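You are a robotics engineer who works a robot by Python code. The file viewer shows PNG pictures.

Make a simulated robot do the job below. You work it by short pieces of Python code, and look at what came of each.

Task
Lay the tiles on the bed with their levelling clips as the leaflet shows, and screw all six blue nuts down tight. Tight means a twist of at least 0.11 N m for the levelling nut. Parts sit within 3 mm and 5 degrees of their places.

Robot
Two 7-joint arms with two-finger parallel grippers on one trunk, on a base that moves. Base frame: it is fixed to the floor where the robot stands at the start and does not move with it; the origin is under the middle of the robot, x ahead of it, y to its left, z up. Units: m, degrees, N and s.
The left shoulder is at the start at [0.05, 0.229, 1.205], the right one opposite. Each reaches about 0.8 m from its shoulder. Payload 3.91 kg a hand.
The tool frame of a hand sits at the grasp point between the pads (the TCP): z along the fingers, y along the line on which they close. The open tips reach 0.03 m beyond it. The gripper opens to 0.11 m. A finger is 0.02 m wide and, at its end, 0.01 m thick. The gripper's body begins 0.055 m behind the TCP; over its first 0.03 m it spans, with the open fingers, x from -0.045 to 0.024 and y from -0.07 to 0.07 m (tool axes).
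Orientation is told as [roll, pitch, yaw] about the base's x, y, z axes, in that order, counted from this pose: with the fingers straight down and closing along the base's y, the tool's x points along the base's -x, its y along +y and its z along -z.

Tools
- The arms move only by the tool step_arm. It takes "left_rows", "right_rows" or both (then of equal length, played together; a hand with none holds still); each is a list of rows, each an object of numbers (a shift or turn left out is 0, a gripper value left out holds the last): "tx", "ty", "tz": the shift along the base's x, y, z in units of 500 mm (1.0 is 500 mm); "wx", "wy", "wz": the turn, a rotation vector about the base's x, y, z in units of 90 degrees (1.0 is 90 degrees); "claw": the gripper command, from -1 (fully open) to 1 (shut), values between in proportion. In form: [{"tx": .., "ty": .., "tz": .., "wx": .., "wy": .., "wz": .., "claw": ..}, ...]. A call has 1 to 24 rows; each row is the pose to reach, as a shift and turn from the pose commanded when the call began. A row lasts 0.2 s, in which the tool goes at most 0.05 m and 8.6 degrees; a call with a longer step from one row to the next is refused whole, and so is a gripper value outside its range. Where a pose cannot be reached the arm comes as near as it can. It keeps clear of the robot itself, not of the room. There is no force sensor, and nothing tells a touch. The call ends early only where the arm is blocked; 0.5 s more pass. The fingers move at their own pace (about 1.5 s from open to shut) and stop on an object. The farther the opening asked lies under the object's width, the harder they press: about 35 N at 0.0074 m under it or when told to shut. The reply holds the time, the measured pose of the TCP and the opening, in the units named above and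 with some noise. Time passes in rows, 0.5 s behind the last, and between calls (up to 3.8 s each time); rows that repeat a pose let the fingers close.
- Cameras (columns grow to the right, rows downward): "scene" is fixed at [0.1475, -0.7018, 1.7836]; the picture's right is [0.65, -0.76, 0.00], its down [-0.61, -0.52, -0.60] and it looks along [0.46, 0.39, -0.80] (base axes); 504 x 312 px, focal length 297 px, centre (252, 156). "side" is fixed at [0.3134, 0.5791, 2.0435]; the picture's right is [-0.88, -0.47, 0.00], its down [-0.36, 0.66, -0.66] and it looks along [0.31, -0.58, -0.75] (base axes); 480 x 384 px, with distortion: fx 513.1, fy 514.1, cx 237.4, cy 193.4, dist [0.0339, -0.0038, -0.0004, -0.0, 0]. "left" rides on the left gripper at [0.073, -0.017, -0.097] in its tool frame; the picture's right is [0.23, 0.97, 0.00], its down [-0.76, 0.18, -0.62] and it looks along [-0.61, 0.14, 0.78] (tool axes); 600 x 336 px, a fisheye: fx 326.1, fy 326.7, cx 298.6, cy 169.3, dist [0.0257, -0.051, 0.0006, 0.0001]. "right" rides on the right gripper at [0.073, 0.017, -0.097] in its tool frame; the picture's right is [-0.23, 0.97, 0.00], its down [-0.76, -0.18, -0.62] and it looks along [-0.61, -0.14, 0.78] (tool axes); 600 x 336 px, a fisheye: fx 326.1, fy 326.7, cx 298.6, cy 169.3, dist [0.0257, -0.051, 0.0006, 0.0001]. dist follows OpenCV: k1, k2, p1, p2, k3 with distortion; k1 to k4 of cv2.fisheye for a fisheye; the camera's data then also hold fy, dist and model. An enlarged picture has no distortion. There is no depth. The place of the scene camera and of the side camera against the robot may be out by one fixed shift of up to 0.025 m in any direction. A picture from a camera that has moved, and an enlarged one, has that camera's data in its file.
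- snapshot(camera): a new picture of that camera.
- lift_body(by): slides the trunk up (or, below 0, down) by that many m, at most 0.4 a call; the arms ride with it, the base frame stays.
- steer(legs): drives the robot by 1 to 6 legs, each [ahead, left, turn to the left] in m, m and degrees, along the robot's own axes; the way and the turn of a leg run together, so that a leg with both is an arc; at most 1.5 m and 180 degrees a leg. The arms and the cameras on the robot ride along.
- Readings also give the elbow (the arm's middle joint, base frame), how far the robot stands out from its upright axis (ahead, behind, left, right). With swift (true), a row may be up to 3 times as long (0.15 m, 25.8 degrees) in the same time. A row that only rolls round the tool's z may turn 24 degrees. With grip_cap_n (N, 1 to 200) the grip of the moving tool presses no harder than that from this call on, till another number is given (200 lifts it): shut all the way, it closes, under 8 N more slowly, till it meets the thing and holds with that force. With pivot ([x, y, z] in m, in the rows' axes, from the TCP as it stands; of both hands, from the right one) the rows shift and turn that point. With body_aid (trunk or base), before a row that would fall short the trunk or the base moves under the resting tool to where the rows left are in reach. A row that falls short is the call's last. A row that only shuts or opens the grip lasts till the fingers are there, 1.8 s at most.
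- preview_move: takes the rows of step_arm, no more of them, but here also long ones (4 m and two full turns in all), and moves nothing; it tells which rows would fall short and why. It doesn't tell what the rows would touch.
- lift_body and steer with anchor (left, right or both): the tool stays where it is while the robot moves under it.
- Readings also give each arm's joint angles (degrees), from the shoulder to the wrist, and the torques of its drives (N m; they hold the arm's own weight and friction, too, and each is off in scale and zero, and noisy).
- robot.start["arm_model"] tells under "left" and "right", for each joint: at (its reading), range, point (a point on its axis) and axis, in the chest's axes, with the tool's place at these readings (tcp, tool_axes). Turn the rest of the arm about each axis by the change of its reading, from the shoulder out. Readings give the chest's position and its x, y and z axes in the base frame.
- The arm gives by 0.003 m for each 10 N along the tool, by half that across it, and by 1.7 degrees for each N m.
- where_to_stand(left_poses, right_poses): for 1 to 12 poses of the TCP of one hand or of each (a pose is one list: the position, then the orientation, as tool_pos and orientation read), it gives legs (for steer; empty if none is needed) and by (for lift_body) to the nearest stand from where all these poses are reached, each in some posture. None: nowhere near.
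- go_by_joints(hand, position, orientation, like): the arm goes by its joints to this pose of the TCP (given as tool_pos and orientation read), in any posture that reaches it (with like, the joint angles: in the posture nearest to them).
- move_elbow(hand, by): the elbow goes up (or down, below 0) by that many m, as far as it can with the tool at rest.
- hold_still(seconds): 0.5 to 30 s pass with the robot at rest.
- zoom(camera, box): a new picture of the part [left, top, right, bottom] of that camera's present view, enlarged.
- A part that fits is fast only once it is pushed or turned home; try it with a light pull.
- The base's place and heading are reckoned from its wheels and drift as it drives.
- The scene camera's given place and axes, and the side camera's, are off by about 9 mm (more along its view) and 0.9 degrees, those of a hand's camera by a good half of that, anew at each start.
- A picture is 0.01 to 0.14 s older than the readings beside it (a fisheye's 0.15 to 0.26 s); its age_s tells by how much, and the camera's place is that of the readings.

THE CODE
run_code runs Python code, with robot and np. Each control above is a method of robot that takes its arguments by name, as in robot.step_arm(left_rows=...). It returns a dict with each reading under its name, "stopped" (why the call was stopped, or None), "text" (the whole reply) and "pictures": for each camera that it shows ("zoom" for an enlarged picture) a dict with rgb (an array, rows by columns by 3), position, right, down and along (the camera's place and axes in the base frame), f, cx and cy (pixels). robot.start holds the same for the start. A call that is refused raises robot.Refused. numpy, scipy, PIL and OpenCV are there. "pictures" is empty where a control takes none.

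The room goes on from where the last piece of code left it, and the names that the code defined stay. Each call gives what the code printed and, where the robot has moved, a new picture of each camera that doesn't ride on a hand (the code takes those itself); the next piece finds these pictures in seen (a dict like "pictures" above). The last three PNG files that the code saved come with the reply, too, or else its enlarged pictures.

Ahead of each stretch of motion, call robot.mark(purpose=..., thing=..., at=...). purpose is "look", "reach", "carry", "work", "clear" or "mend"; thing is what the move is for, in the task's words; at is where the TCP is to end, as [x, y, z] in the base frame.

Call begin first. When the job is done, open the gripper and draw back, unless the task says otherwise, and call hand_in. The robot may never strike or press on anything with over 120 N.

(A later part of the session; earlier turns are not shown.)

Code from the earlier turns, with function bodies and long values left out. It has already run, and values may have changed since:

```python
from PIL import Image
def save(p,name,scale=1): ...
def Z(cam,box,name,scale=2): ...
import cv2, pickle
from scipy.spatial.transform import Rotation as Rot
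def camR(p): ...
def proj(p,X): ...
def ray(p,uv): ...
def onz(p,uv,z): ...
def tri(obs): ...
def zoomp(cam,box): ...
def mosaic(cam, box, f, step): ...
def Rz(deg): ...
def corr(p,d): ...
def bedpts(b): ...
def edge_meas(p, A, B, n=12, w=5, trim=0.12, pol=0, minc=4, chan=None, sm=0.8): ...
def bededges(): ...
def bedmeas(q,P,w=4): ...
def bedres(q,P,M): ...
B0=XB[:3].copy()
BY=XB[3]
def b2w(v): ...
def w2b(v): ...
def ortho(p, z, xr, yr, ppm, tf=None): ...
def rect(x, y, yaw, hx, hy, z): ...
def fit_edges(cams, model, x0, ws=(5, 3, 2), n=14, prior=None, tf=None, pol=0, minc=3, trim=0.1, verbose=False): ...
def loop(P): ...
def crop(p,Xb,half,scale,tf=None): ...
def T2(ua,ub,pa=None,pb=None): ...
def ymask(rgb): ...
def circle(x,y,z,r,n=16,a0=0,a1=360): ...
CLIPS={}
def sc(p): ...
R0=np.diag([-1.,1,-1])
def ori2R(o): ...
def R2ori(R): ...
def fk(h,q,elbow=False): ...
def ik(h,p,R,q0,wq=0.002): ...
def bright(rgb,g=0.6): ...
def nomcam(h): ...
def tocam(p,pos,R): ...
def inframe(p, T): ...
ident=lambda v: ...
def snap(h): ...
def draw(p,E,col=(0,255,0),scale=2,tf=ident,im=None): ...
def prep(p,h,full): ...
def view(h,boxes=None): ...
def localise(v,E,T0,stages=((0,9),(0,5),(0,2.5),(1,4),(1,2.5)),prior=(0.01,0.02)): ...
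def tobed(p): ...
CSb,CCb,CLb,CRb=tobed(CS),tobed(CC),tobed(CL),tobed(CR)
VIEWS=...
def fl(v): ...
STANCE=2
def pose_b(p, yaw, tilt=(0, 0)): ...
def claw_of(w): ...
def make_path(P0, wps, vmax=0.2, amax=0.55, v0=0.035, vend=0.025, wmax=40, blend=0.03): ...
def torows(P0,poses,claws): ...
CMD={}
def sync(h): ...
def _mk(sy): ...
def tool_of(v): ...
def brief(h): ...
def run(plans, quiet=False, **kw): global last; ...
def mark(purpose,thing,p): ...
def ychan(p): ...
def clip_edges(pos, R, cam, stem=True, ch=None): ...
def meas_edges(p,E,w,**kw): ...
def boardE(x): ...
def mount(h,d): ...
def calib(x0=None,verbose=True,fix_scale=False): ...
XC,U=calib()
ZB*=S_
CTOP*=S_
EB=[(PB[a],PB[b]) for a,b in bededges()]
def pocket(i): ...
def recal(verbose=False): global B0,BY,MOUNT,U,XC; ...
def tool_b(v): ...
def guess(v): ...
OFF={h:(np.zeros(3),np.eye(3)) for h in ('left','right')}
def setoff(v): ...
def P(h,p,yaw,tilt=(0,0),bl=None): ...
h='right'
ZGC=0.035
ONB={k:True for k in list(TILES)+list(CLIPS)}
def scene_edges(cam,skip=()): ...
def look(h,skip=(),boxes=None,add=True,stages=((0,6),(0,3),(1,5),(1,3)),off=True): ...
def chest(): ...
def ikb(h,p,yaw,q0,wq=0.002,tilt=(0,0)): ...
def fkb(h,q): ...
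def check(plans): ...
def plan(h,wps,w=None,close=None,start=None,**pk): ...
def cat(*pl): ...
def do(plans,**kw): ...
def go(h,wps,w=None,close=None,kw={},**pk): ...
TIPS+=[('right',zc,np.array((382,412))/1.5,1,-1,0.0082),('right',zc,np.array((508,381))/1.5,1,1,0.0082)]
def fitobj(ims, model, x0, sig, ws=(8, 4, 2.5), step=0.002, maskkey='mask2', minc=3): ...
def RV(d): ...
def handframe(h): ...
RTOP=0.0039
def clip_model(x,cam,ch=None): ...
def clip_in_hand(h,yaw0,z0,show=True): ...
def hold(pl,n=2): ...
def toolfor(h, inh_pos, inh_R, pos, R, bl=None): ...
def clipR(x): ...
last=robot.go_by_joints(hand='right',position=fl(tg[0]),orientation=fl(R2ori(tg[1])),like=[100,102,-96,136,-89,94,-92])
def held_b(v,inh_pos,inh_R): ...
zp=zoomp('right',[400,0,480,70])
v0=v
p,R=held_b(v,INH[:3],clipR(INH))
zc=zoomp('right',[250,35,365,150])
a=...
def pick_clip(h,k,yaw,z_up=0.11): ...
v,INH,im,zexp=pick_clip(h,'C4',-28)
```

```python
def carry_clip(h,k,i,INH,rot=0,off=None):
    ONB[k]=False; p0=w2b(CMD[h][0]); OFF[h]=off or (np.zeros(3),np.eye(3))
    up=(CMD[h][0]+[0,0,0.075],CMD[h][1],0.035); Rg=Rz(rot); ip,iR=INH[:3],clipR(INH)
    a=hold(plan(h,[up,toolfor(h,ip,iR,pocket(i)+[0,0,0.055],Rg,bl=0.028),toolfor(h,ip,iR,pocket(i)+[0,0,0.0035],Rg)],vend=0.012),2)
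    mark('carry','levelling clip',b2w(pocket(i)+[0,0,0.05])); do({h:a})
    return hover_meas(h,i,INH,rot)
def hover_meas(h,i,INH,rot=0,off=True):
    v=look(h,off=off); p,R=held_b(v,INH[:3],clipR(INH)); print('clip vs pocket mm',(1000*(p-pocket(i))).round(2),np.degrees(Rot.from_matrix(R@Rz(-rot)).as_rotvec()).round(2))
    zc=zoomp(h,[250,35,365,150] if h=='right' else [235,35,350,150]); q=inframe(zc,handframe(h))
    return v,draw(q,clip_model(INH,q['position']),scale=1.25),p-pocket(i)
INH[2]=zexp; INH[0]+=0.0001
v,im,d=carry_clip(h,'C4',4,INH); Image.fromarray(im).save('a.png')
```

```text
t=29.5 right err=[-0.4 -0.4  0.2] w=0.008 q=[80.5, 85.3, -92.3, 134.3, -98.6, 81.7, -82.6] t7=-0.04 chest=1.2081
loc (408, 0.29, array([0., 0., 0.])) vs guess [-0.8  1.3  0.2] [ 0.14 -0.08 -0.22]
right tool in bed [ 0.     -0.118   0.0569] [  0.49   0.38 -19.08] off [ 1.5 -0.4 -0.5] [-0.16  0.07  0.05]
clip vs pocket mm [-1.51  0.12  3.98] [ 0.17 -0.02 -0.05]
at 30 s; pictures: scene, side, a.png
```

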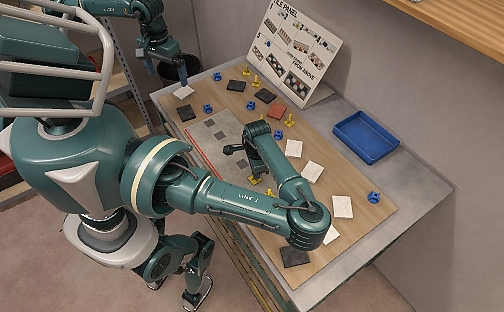

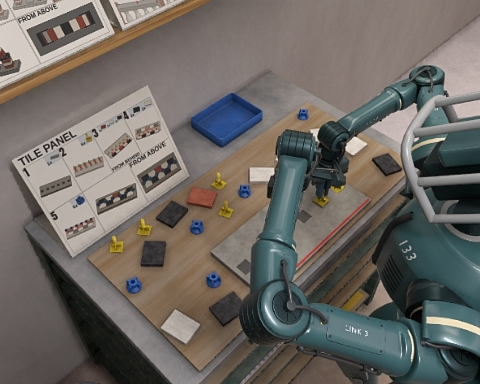

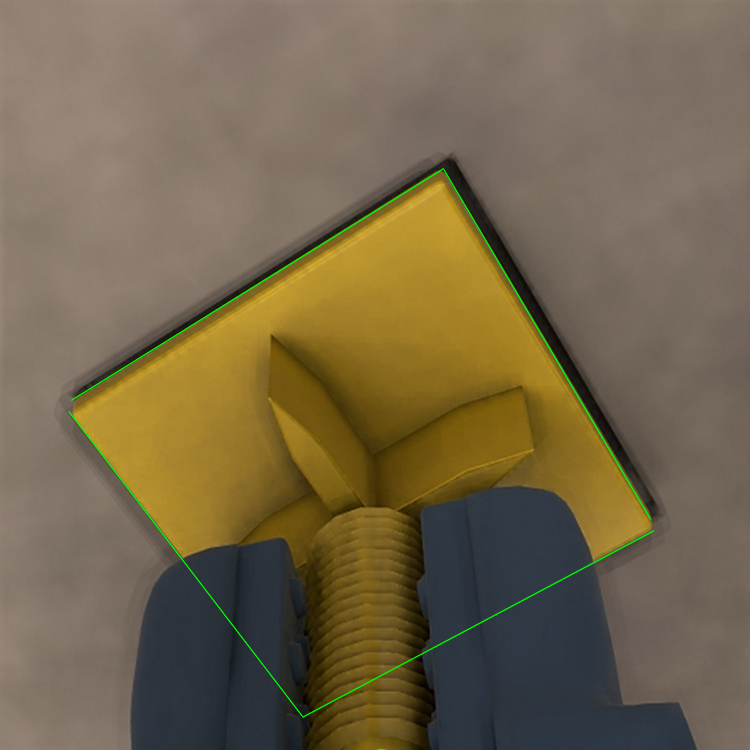

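```python
def lower_clip(h,i,INH,rot=0,bias=(0,0)):
    ip,iR=INH[:3],clipR(INH); b=np.r_[bias,0]
    mark('carry','levelling clip',b2w(pocket(i)+[0,0,0.05]))
    do({h:hold(plan(h,[toolfor(h,ip,iR,pocket(i)+b+[0,0,0.002],Rz(rot),bl=0.0008),toolfor(h,ip,iR,pocket(i)+b+[0,0,-0.003],Rz(rot))],vmax=0.012,v0=0.012,vend=0.01),1)})
    return hover_meas(h,i,INH,rot,off=False)
v,im,d=lower_clip(h,4,INH,bias=(-0.0004,-0.0002)); Image.fromarray(im).save('a.png')
```

```text
t=30.4 right err=[-0.6  0.2  1. ] w=0.008 q=[79.7, 84.9, -92.8, 133.8, -99.7, 80.8, -82.6] t7=0.03 chest=1.2082
loc (381, 0.27, array([0., 0., 0.])) vs guess [-0.1 -0.9  1.9] [ 0.12  0.15 -0.1 ]
clip vs pocket mm [ 0.26 -0.05 -2.09] [ 0.25 -0.05 -0.1 ]
at 30 s; pictures: scene, side, a.png
```

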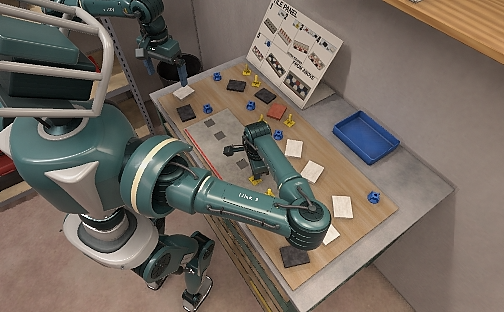

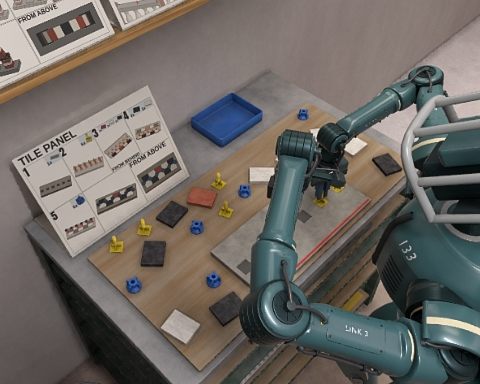

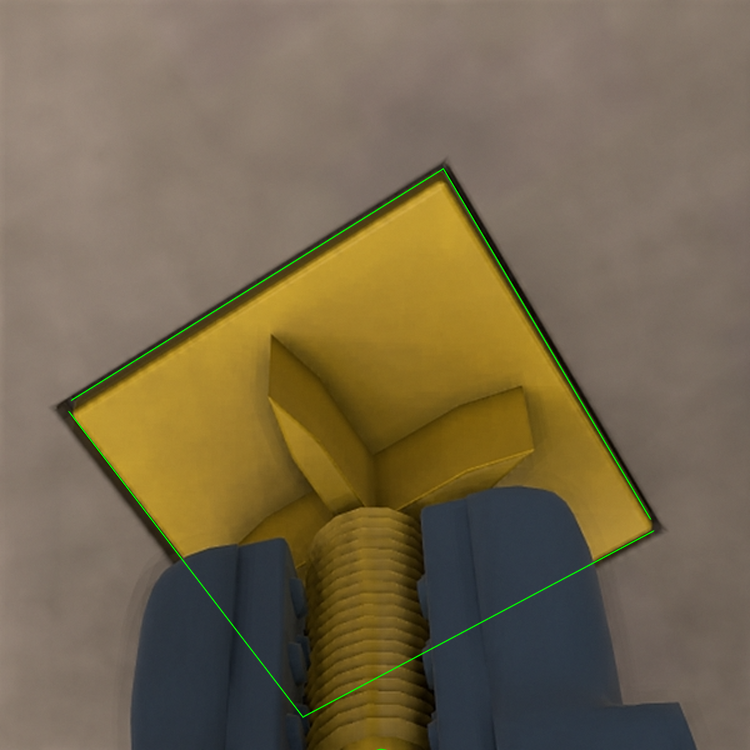

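```python
def release(h,w,thing):
    mark('clear',thing,CMD[h][0]); run({h:([CMD[h]],[w])},quiet=True)
release(h,0.03,'levelling clip')
v,INH,im0,zexp=pick_clip(h,'C3',-18)
assert abs(INH[2]-zexp)<0.001 and last[h+'_width']>0.006
INH[2]=zexp
v,im,d=carry_clip(h,'C3',3,INH,off=(Rz(BY)@np.array([0.001,-0.0004,0]),np.eye(3))); Image.fromarray(np.hstack([im0,im])).save('a.png')
```

```text
t=34.9 right err=[-0.3  0.2  1.3] w=0.0082 q=[81.4, 33.4, -87.3, 49.5, -94.2, 83.9, -117.0] t7=-0.01 chest=1.2071
loc (325, 0.24, array([0., 0., 0.])) vs guess [ 1.1 -0.2  0.7] [ 0.03  0.11 -0.23]
right tool in bed [0.2686 0.0312 0.0349] [ -0.12   0.08 -18.12] off [-0.4  0.3  0.1] [ 0.05 -0.13  0.12]
clip in hand [-0.0006 -0.0002 -0.0523 25.9257 -0.0983  0.0736] (61, 0.21)
expected z -0.05209789987613711 tool-clip [ 0.4403 -0.1799]
t=37.8 right err=[-0.4 -0.9 -0.2] w=0.0082 q=[80.3, 67.7, -91.0, 129.6, -99.2, 84.6, -62.8] t7=-0.04 chest=1.2077
loc (409, 0.32, array([0., 0., 0.])) vs guess [-0.2  0.4 -0.7] [ 0.08  0.04 -0.18]
right tool in bed [ 0.0004 -0.0394  0.0561] [  0.1    0.17 -26.16] off [ 1.  -0.5 -0.5] [-0.16 -0.18  0.24]
clip vs pocket mm [-0.29 -0.07  3.97] [ 0.1   0.21 -0.24]
at 38 s; pictures: scene, side, a.png
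```

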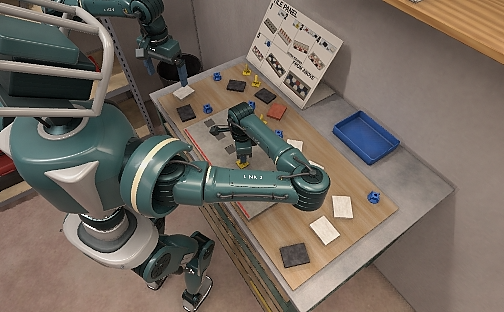

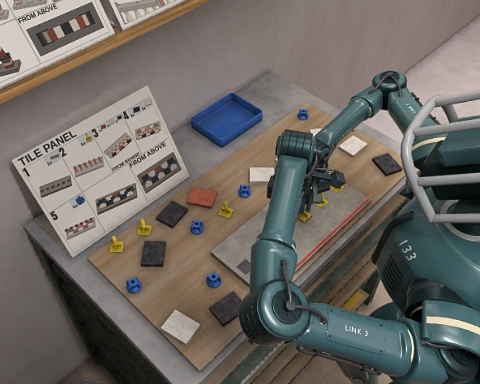

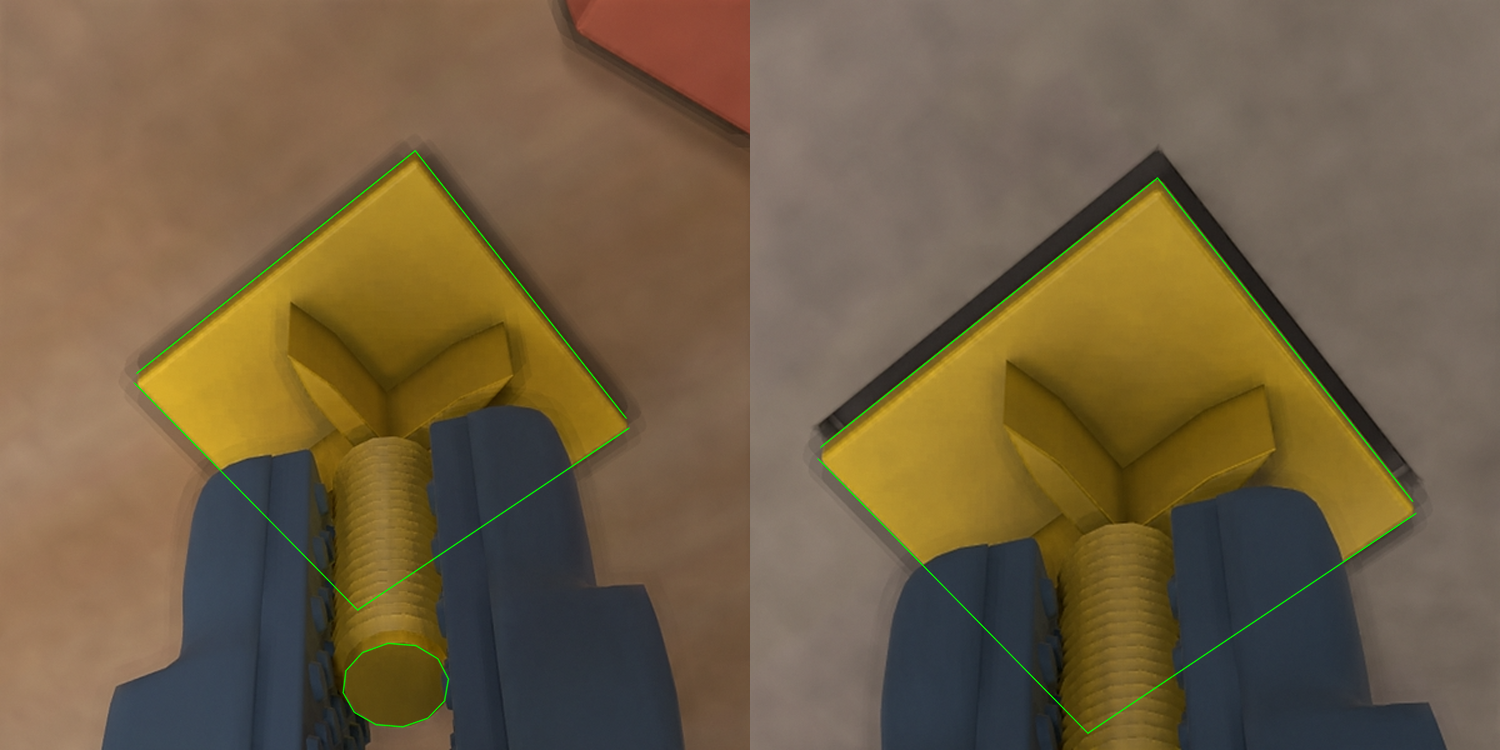

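```python
v,im,d=lower_clip(h,3,INH,bias=(-0.0003,0)); Image.fromarray(im).save('a.png')
if d[2]<-0.001:
    release(h,0.03,'levelling clip')
    tg=(CMD[h][0]+[0,0,0.105],CMD[h][1]); mark('clear','levelling clip',tg[0]); go(h,[tg],w=0.03)
```

```text
t=38.7 right err=[-0.5 -0.2  0.7] w=0.0082 q=[79.6, 67.2, -91.5, 129.4, -100.5, 84.2, -62.8] t7=-0.04 chest=1.2076
loc (401, 0.37, array([0., 0., 0.])) vs guess [ 0.3 -0.2  1.4] [ 0.1   0.04 -0.24]
clip vs pocket mm [ 0.48  0.43 -1.05] [-0.17 -0.18  0.27]
t=40.9 right err=[ 0.7 -0.5 -0.8] w=0.03 q=[90.5, 67.5, -81.0, 130.1, -84.1, 97.3, -62.7] t7=0.01 chest=1.2076
at 41 s; pictures: scene, side, a.png
```

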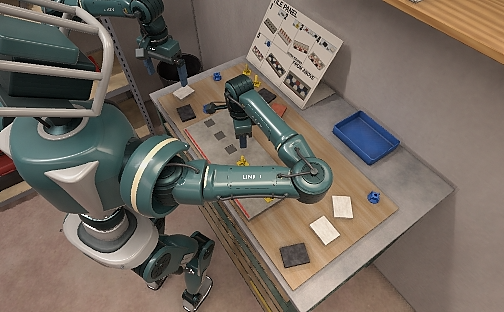

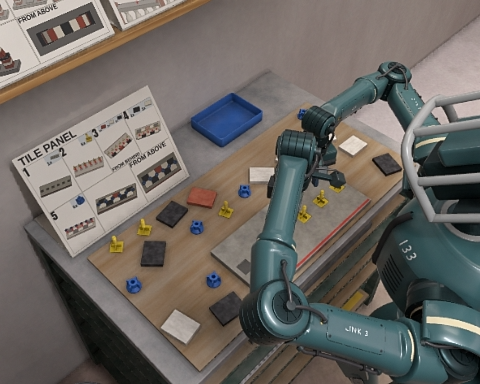

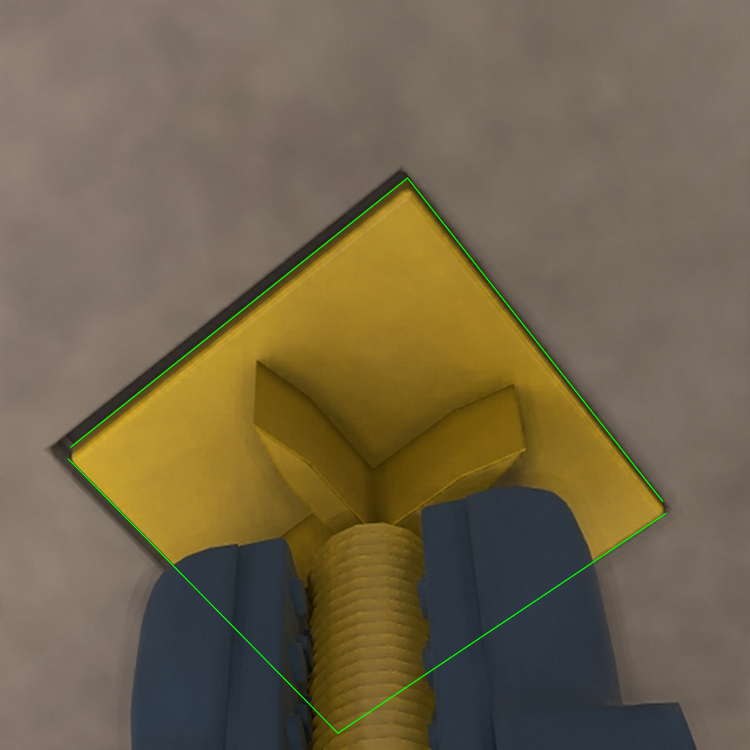

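```python
v=look(h,add=False,off=False)
def placed_clip_fit(ims,i,z0=-0.0027):
    out=[]
    def model(x):
        R=RV([x[4],x[5],0])@Rz(x[3]); E=[(x[:3]+R@a,x[:3]+R@b,0) for a,b in circle(0,0,CTOP,RTOP,n=12)]
        return E
    return fitobj(ims,model,np.r_[pocket(i)[:2],z0,0,0,0],[0.001,0.001,0.002,1e-3,1e-3,1e-3],ws=(4,3,2),maskkey=None)
def fixedzoom(cam,X,half=40):
    base=CSb if cam=='side' else CCb; full=inframe(robot.start['pictures'][cam],(base['position'],camR(base))); u=proj(full,X)[0]
    hw,hh=(half,int(half*0.8)) if cam=='side' else (int(half*1.05),int(half*0.65))
    z=zoomp(cam,[u[0]-hw,u[1]-hh,u[0]+hw,u[1]+hh]); z['f32']=z['rgb'].astype(np.float32); return inframe(z,(base['position'],camR(base)))
zs=fixedzoom('side',pocket(4)+[0,0,0.01]); 
zh=zoomp('right',[150,0,400,150])
Image.fromarray(draw(inframe(v['full'],v['Tb']),v['E'])).save('a.png'); save(zs,'b.png',2.5); save(zh,'c.png',1.8)
```

```text
loc (794, 0.22, array([0., 0., 0.])) vs guess [-1.  -0.6 -2.5] [ 0.16 -0.08 -0.14]
at 41 s; pictures: a.png, b.png, c.png
```

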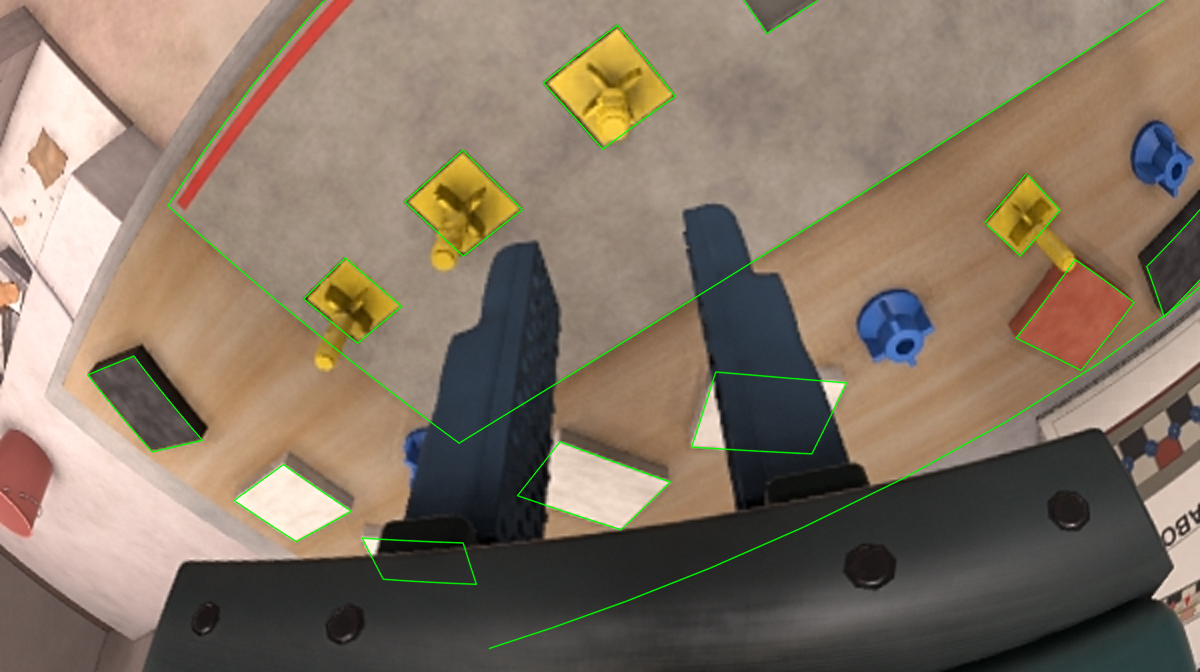

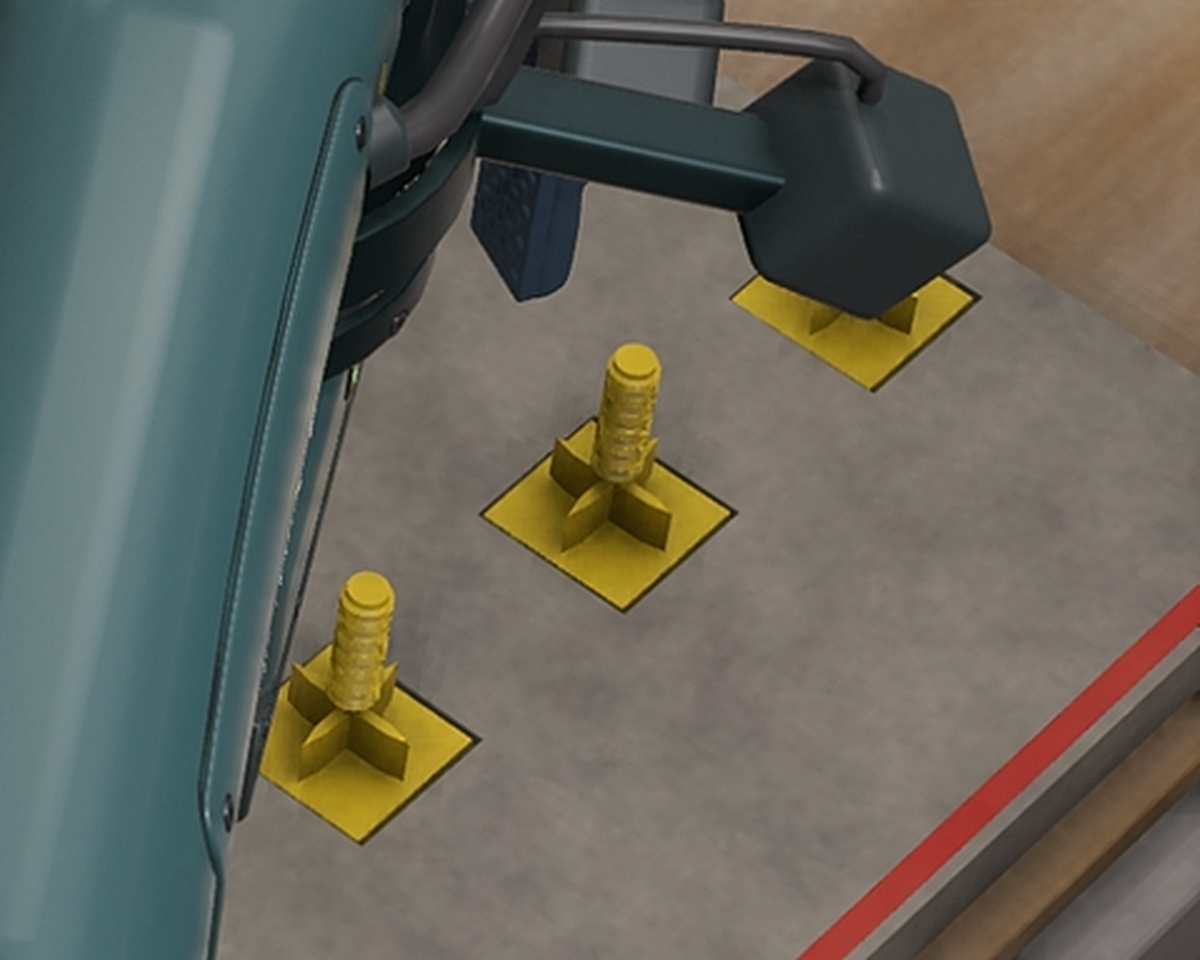

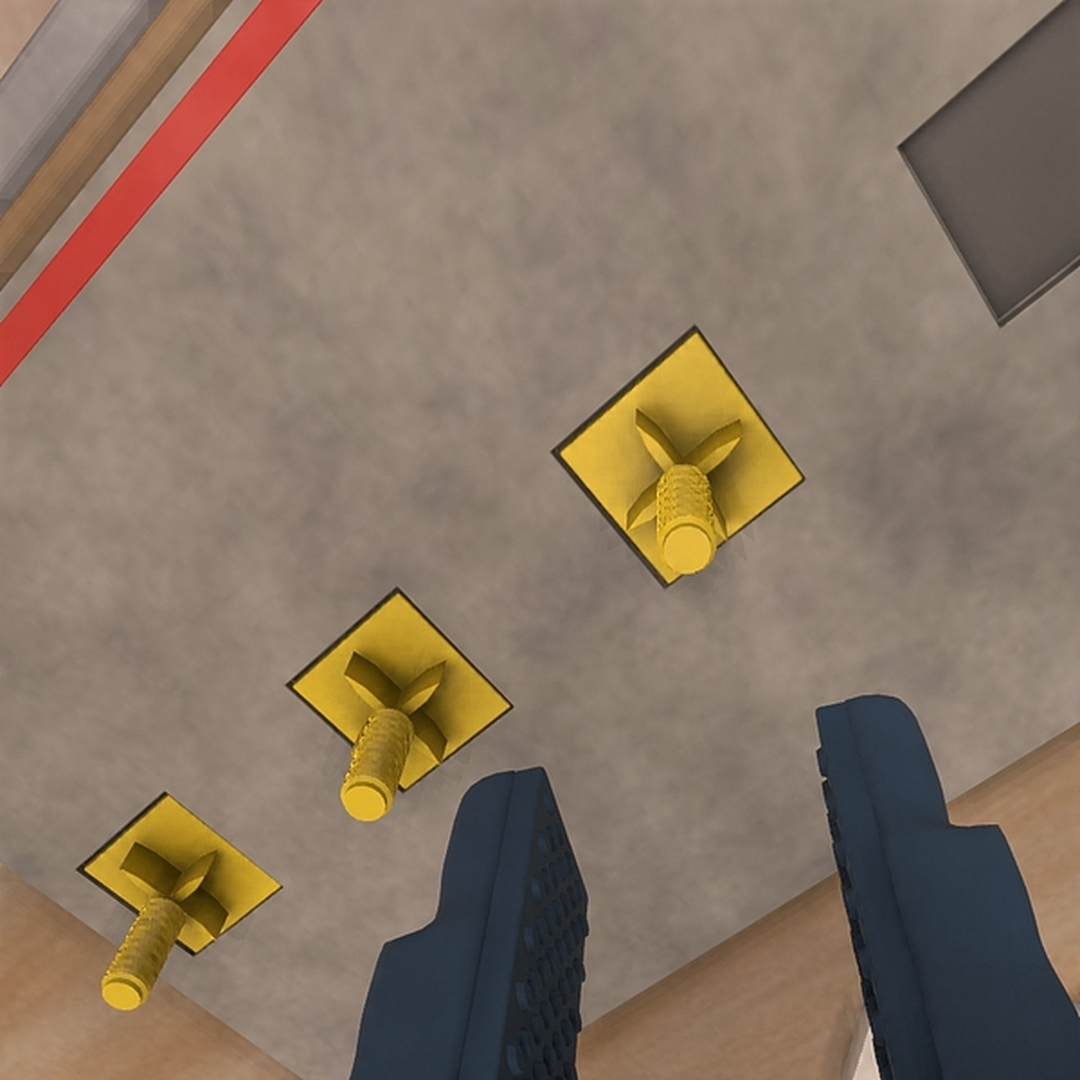

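```python
zh['f32']=zh['rgb'].astype(np.float32)
for i in (3,4): print(i,placed_clip_fit([zs,inframe(zh,v['Tb'])],i),pocket(i))
def turn(deg,h,thing,ahead=0,left=0):
    global last,STANCE
    c=np.array(last['chest position'])*[1,1,0]; hd0=np.degrees(np.arctan2(last['chest axes'][0][1],last['chest axes'][0][0]))
    mark('reach',thing,c+Rz(deg)@(CMD[h][0]-c))
    last=robot.steer(legs=[[ahead,left,deg]]); STANCE+=1
    print(last['stopped'],last['robot x, y, heading'],last['chest position'])
    c1=np.array(last['chest position'])*[1,1,0]; hd1=np.degrees(np.arctan2(last['chest axes'][0][1],last['chest axes'][0][0]))
    for hh in CMD: CMD[hh]=(c1+Rz(hd1-hd0)@(CMD[hh][0]-c),Rz(hd1-hd0)@CMD[hh][1]); OFF[hh]=(np.zeros(3),np.eye(3))
turn(-64,'left','levelling clips on the left')
v=look('left',stages=((0,12),(0,8),(0,4),(1,5),(1,3)),off=False)
print(CMD['left'][0]-tool_of(v)[0],np.degrees(Rot.from_matrix(tool_of(v)[1]@CMD['left'][1].T).as_rotvec()))
Image.fromarray(draw(inframe(v['full'],v['Tb']),v['E'])).save('a.png')
```

```text
3 (array([ 0.0005, -0.0386, -0.0022,  0.    , -0.    , -0.    ]), (46, 0.09)) [ 0.     -0.0391  0.    ]
4 (array([ 0.0001, -0.1167, -0.0017,  0.    , -0.    ,  0.    ]), (44, 0.09)) [ 0.     -0.1173  0.    ]
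None [0.2071, -0.1256, -52.1] [0.2079, -0.1302, 1.2077]
loc (1486, 0.17, array([0., 0., 0.])) vs guess [4.  4.9 1.3] [0.08 0.08 1.18]
[0.001  0.0019 0.0005] [-0.1046 -0.252   0.0017]
at 44 s; pictures: scene, side, a.png
```

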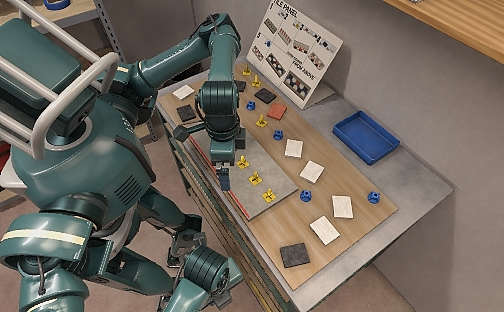

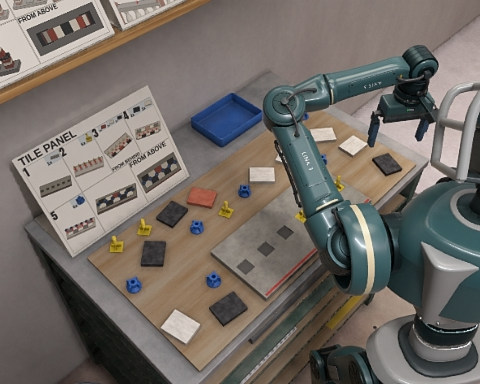

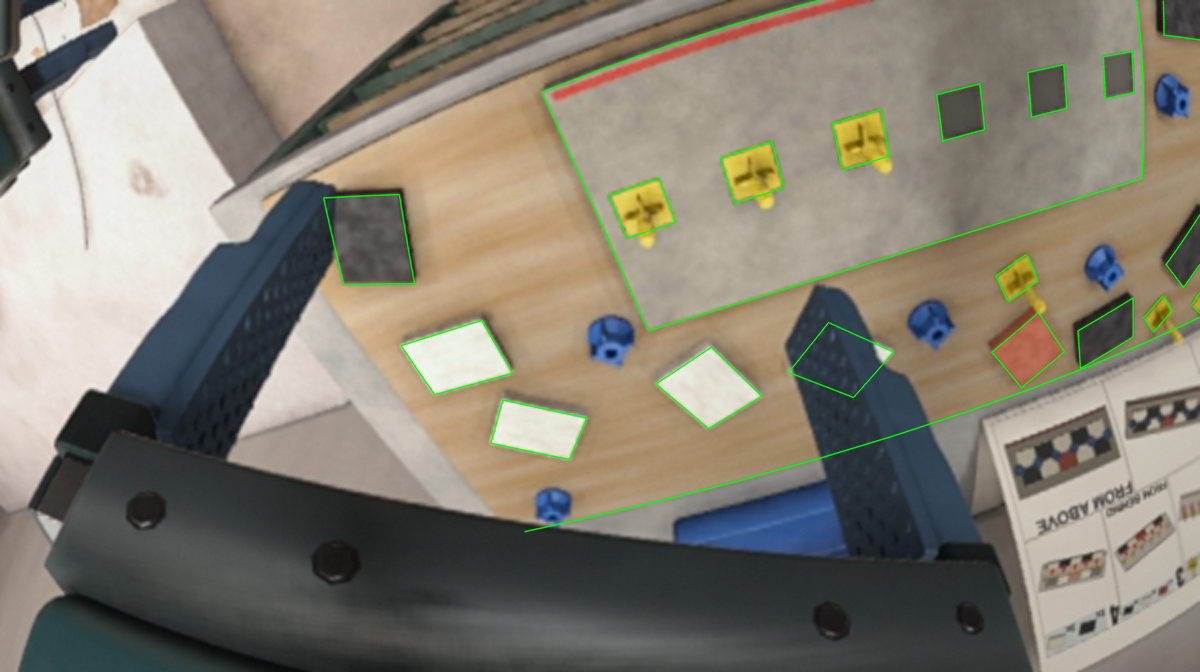

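```python
recal(); print(B0,BY,U['left'],U['right'],U['s'])
h='left'; setoff(v); OFF[h]=(OFF[h][0]*0.5,np.eye(3)); c=CLIPS['C2']
mark('reach','levelling clip',b2w([c[0],c[1],ZGC]))
do({h:hold(plan(h,[P(h,[c[0]-0.015,c[1]-0.015,0.125],0),P(h,[c[0],c[1],0.075],0)],w=0.032,vend=0.012),1)})
v=look(h)
zf=zoomp('left',[220,80,370,230])
Image.fromarray(draw(inframe(v['full'],v['Tb']),v['E'])).save('a.png'); Image.fromarray(cv2.resize(bright(zf['rgb']),None,fx=1.5,fy=1.5,interpolation=cv2.INTER_CUBIC)).save('b.png')
print(proj(inframe(zf,MOUNT[h]),[[U['xc']+U['hw'],s*(last[h+'_width']/2+U['delta']),0.03] for s in (-1,1)])*1.5)
```

```text
[ 0.601  -0.2707  0.9089] -17.17269610302588 [ 0.0039  0.0033  0.0033  0.0013 -0.0012 -0.008 ] [ 0.0006 -0.0038  0.0054  0.0025  0.0036  0.0044] 0.9988404647290208
left tool in bed [-0.1292 -0.1826  0.3001] [  0.05   0.01 -35.07] off [ 1.3  1.9 -0.6] [ 0.04  0.22 -0.  ]
t=47.7 left err=[-0.  -2.6 -0.3] w=0.0323 q=[89.7, 71.1, -96.1, 97.6, -91.3, 83.8, -118.4] t7=-0.02 chest=1.2104
loc (530, 0.28, array([0., 0., 0.])) vs guess [ 0.3 -3.4  0.4] [-0.08 -0.01 -0.58]
left tool in bed [0.177  0.087  0.0757] [ 0.28 -0.27 -0.59] off [ 1.   6.8 -1. ] [-0.19  0.34  0.59]
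[[213.2655 180.6877]
 [654.7118 275.3556]]
at 48 s; pictures: scene, side, a.png, b.png
```

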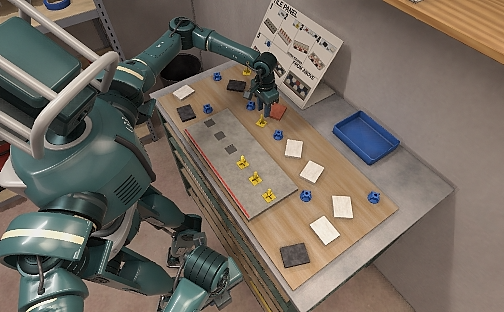

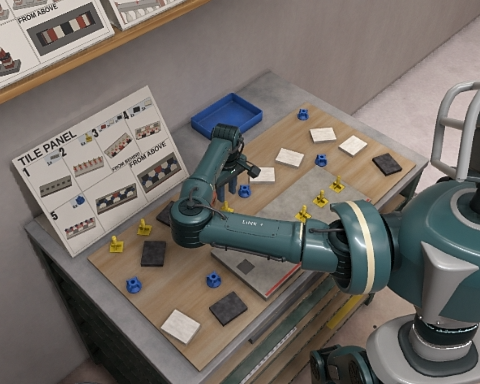

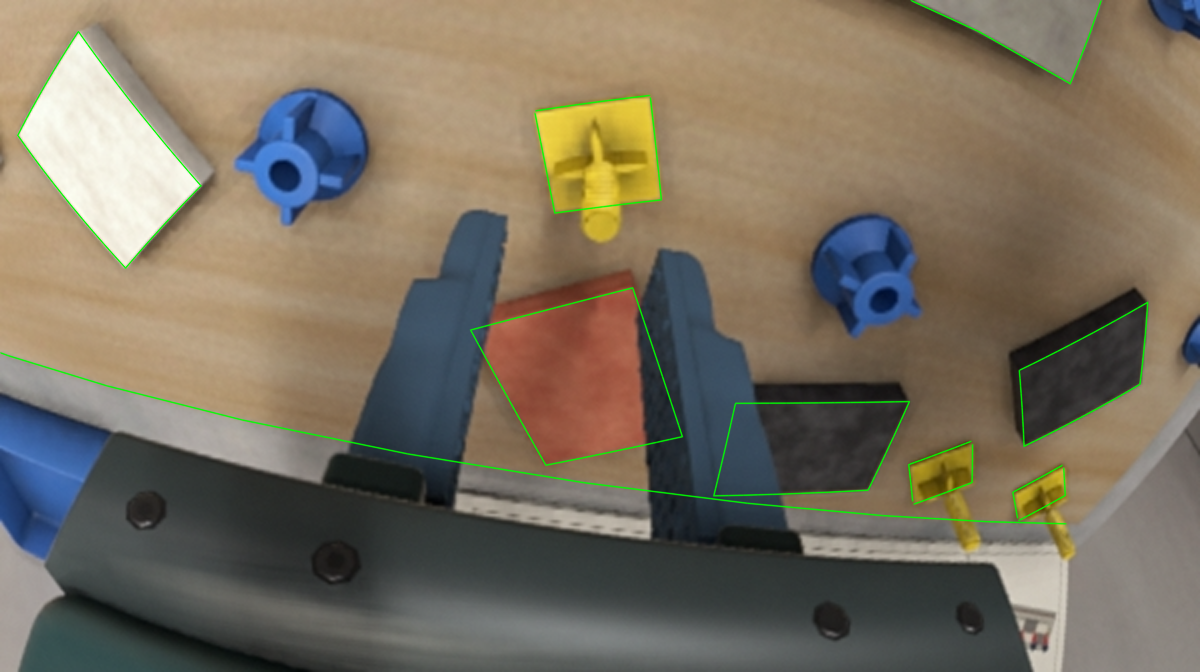

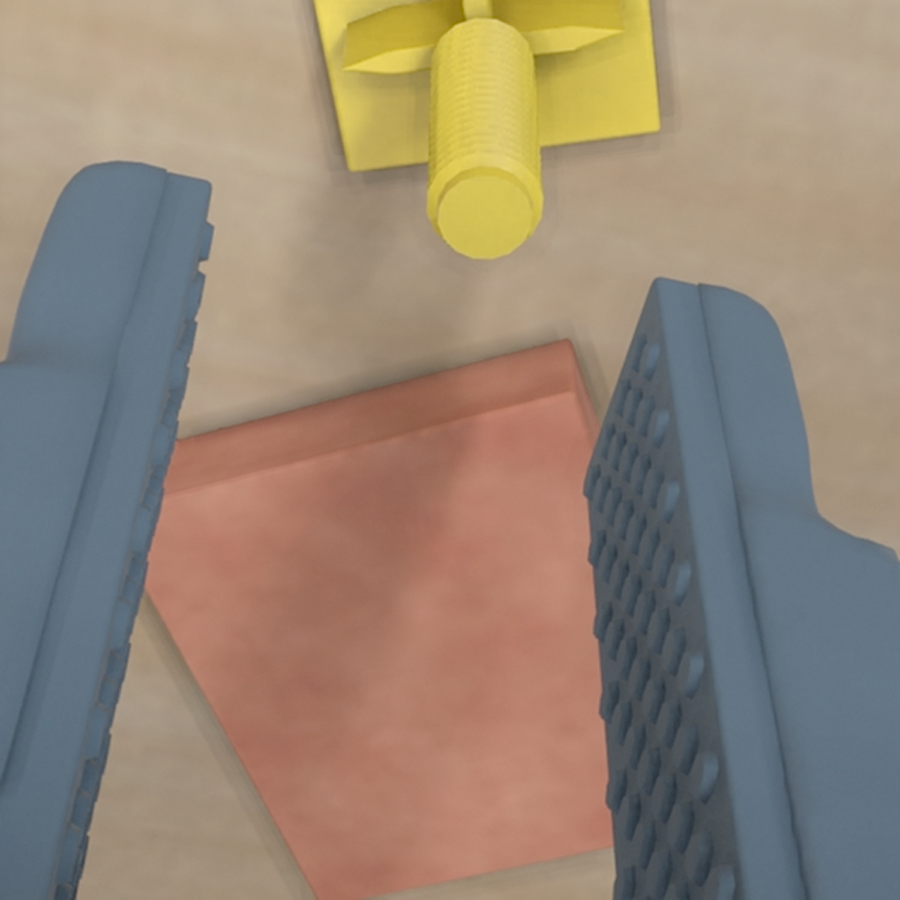

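```python
VIEWS.pop(-2)
TIPS+=[('left',zf,np.array((212,182))/1.5,1,-1,0.0322),('left',zf,np.array((657,277))/1.5,1,1,0.0322)]
recal(); print(B0,BY,U['left']); setoff(v)
mark('reach','levelling clip',b2w([c[0],c[1],ZGC]))
go(h,[P(h,[c[0],c[1],0.058],0,bl=0.008),P(h,[c[0],c[1],ZGC],0)],close=0.0,vend=0.015)
def grasp_meas(h,k):
    c=CLIPS[k]; v=look(h,skip=(k,)); p,R=tool_b(v)
    x,im=clip_in_hand(h,c[2]-R2ori(R)[2],ZB-p[2]); print('expected z',ZB-p[2],'tool-clip',(p[:2]-c[:2])*1000)
    return v,x,im,ZB-p[2]
v,INH,im0,zexp=grasp_meas(h,'C2'); OL=OFF[h]
assert abs(INH[2]-zexp)<0.0012 and last[h+'_width']>0.006
INH[2]=zexp
v,im,d=carry_clip(h,'C2',2,INH,off=(OL[0],np.eye(3))); Image.fromarray(np.hstack([im0,im])).save('a.png')
```

```text
[ 0.6022 -0.2684  0.909 ] -16.597173695206976 [ 0.004   0.0034  0.0032  0.0018 -0.0018 -0.008 ]
left tool in bed [0.177  0.087  0.0756] [ 0.31 -0.23 -0.59] off [ 0.1  2.5 -1.1] [-0.23  0.31  0.02]
t=49.3 left err=[ 0.5 -3.   1.5] w=0.0078 q=[86.2, 71.1, -99.4, 96.6, -92.7, 77.1, -118.6] t7=-0.07 chest=1.2132
loc (314, 0.46, array([0.    , 0.0001, 0.    ])) vs guess [ 0.5 -1.2 -0.6] [-0.04  0.02 -0.05]
left tool in bed [0.176  0.0919 0.0351] [-0.11  0.05 -0.1 ] off [ 0.   3.4 -1.2] [-0.13  0.23  0.12]
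clip in hand [-0.0007  0.     -0.0514 21.2031  0.2071 -0.6755] (56, 0.11)
expected z -0.05226274735561455 tool-clip [ 0.3191 -0.8236]
t=51.8 left err=[-0.3 -3.9 -0.6] w=0.0078 q=[89.5, 69.8, -102.0, 131.2, -97.8, 80.6, -103.7] t7=-0.1 chest=1.2099
loc (438, 0.27, array([0., 0., 0.])) vs guess [-0.3 -0.7  0.2] [ 0.04  0.02 -0.12]
left tool in bed [0.0001 0.0378 0.0545] [ -0.23   0.6  -21.44] off [1.4 4.  0.1] [0.06 0.04 0.23]
clip vs pocket mm [-1.14 -1.02  2.23] [-0.05 -0.06 -0.23]
at 52 s; pictures: scene, side, a.png
```

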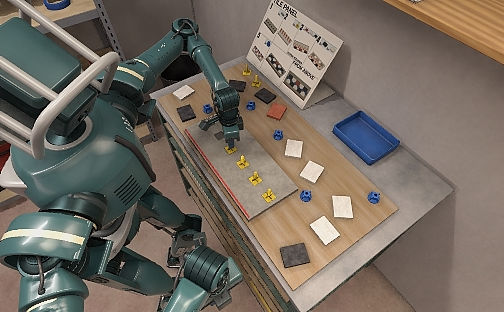

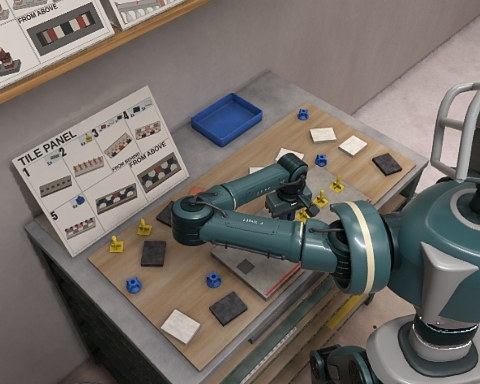

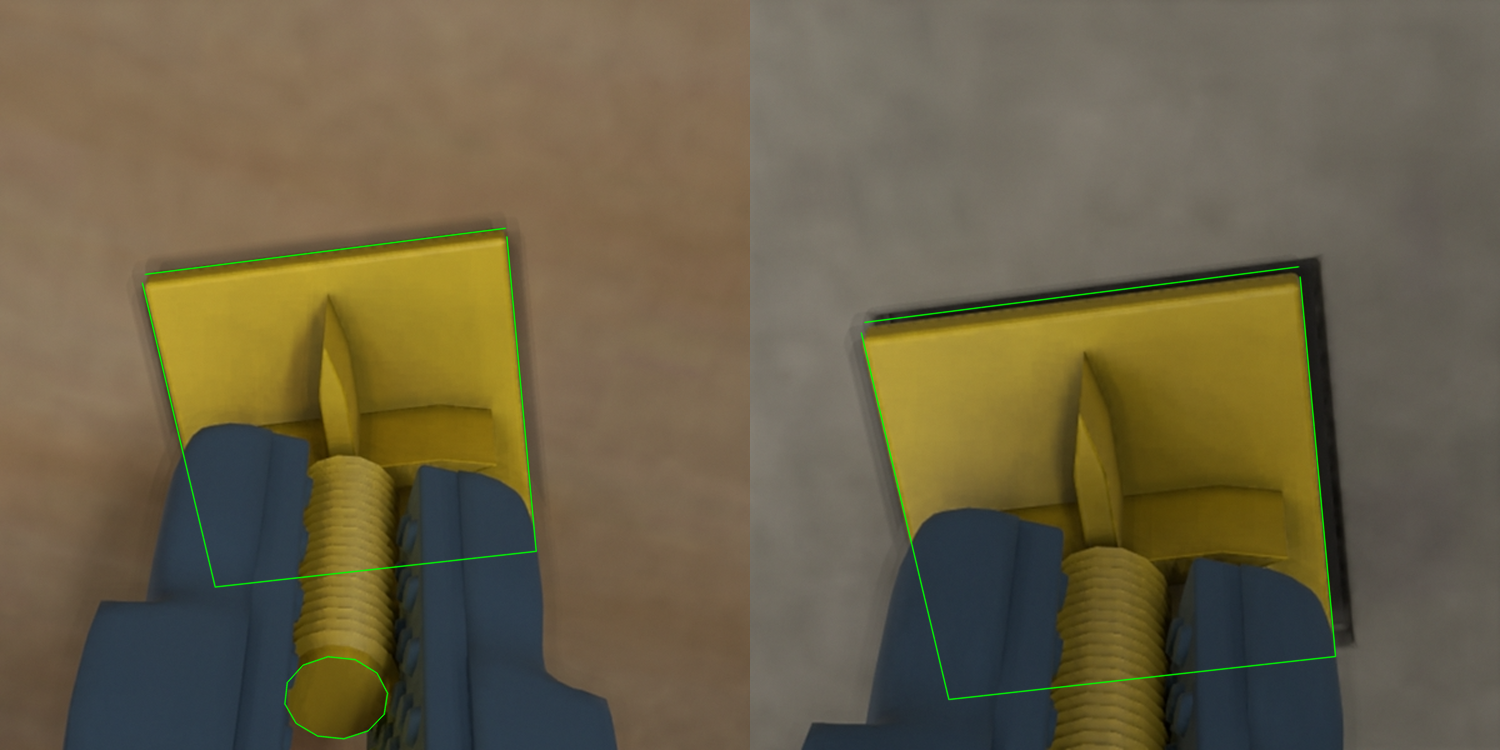

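```python
def fold(h,d):
    d=np.array(d); CMD[h]=(CMD[h][0]-d,CMD[h][1]); OFF[h]=(OFF[h][0]-d,OFF[h][1])
fold(h,[0.0005,0.0036,-0.0003])
def clip_in_hand(h,yaw0,z0,show=True):
    full=robot.snapshot(camera=h)['pictures'][h]; prep(full,h,full)
    z=ychan(prep(zoomp(h,[235,35,375,175] if h=='right' else [225,35,365,175]),h,full)); q=inframe(z,handframe(h))
    f=z['f32']; q['ych']=np.repeat((f[...,1]-f[...,2])[...,None],3,2).astype(np.float32)*1.5
    q['mask2']=cv2.dilate((z['blue']).astype(np.uint8),np.ones((9,9),np.uint8))>0
    m=lambda x:clip_model(x,q['position'],ch=x[6])
    x,n=fitobj([q],lambda x:m(x)[:4],[0,0,z0,yaw0,0,0,0.0169],[0.003,0.002,1e-6,4,0.01,0.01,1e-5],ws=(25,12,6))
    x,n=fitobj([q],m,x,[0.003,0.002,1e-6,4,1,1,3e-4],ws=(8,4,2.5))
    print('clip in hand',x.round(5),n)
    return x,draw(q,m(x),scale=1.25)
INH,im0=clip_in_hand(h,INH[3],zexp)
v,im,d=lower_clip(h,2,INH,bias=(-0.0003,-0.0001)); Image.fromarray(np.hstack([im0,im])).save('a.png')
```

```text
clip in hand [-0.0004  0.     -0.0523 21.1736 -0.0232 -0.1656  0.017 ] (54, 0.08)
t=53.3 left err=[ 2.1  0.1 -0. ] w=0.0078 q=[88.9, 69.9, -102.4, 131.4, -99.3, 80.3, -102.9] t7=-0.1 chest=1.2099
loc (401, 0.28, array([0., 0., 0.])) vs guess [ 0.1 -2.1 -0.7] [ 0.2   0.03 -0.  ]
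clip vs pocket mm [ 0.36 -0.04 -2.43] [ 0.07 -0.18  0.25]
at 53 s; pictures: scene, side, a.png
```

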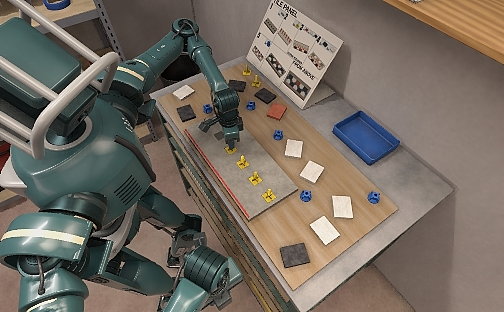

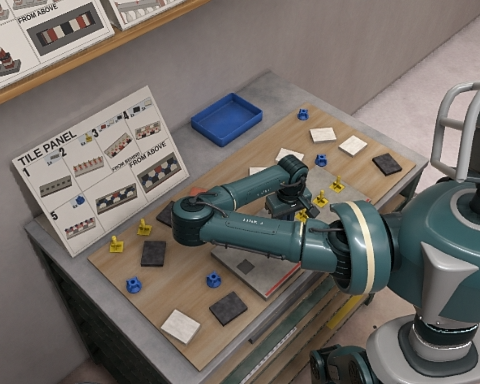

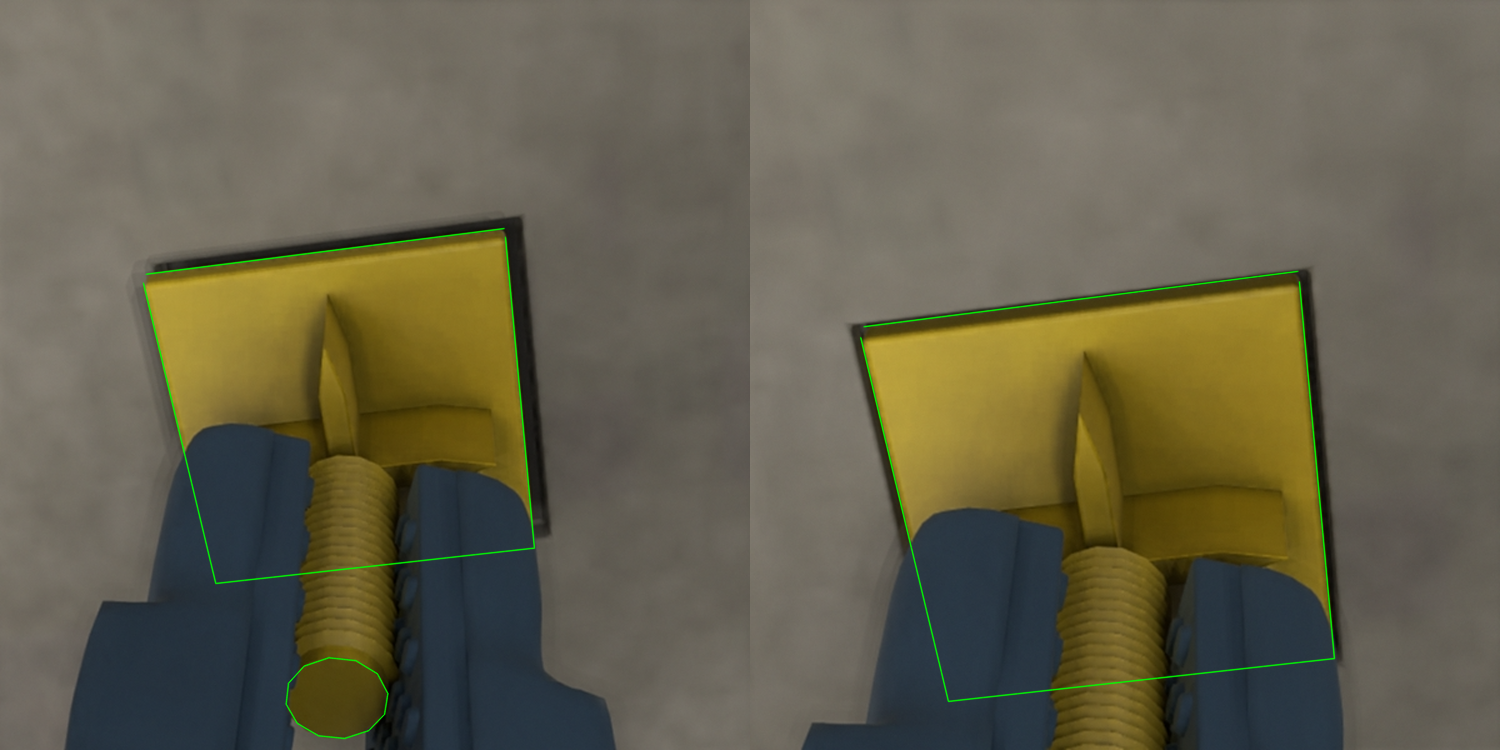

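```python
release(h,0.03,'levelling clip')
v,INH,im0,zexp=pick_clip(h,'C1',12)
assert last[h+'_width']>0.006 and np.abs(INH[:2]).max()<0.004
v,im,d=carry_clip(h,'C1',1,INH,off=(np.array([0.0007,0.0003,0]),np.eye(3))); Image.fromarray(np.hstack([im0,im])).save('a.png')
```

```text
t=58.2 left err=[1.3 3.1 0.4] w=0.0081 q=[84.6, 75.7, -99.4, 57.1, -83.3, 77.0, -151.7] t7=-0.14 chest=1.2102
loc (215, 0.35, array([0., 0., 0.])) vs guess [ 1.2 -1.3 -0.2] [-0.01  0.   -0.04]
left tool in bed [0.2921 0.2989 0.035 ] [ 0.16 -0.06 11.85] off [-0.9 -1.8  0. ] [-0.15  0.07  0.15]
clip in hand [-0.0009 -0.     -0.0521 26.1495 -0.1418  0.1048  0.017 ] (57, 0.1)
expected z -0.05213176062630441 tool-clip [0.3    2.0132]
t=61.5 left err=[2.1 3.1 0.2] w=0.0081 q=[81.3, 88.9, -94.1, 137.8, -99.9, 81.5, -120.8] t7=-0.12 chest=1.2071
loc (336, 0.2, array([0., 0., 0.])) vs guess [-0.1 -1.6  1.3] [ 0.09 -0.    0.  ]
left tool in bed [0.0012 0.1188 0.0556] [  0.06  -0.17 -26.07] off [-0.4 -1.4  0. ] [ 0.1  -0.   -0.08]
clip vs pocket mm [0.56 1.85 3.46] [-0.1  -0.03  0.08]
at 62 s; pictures: scene, side, a.png
```

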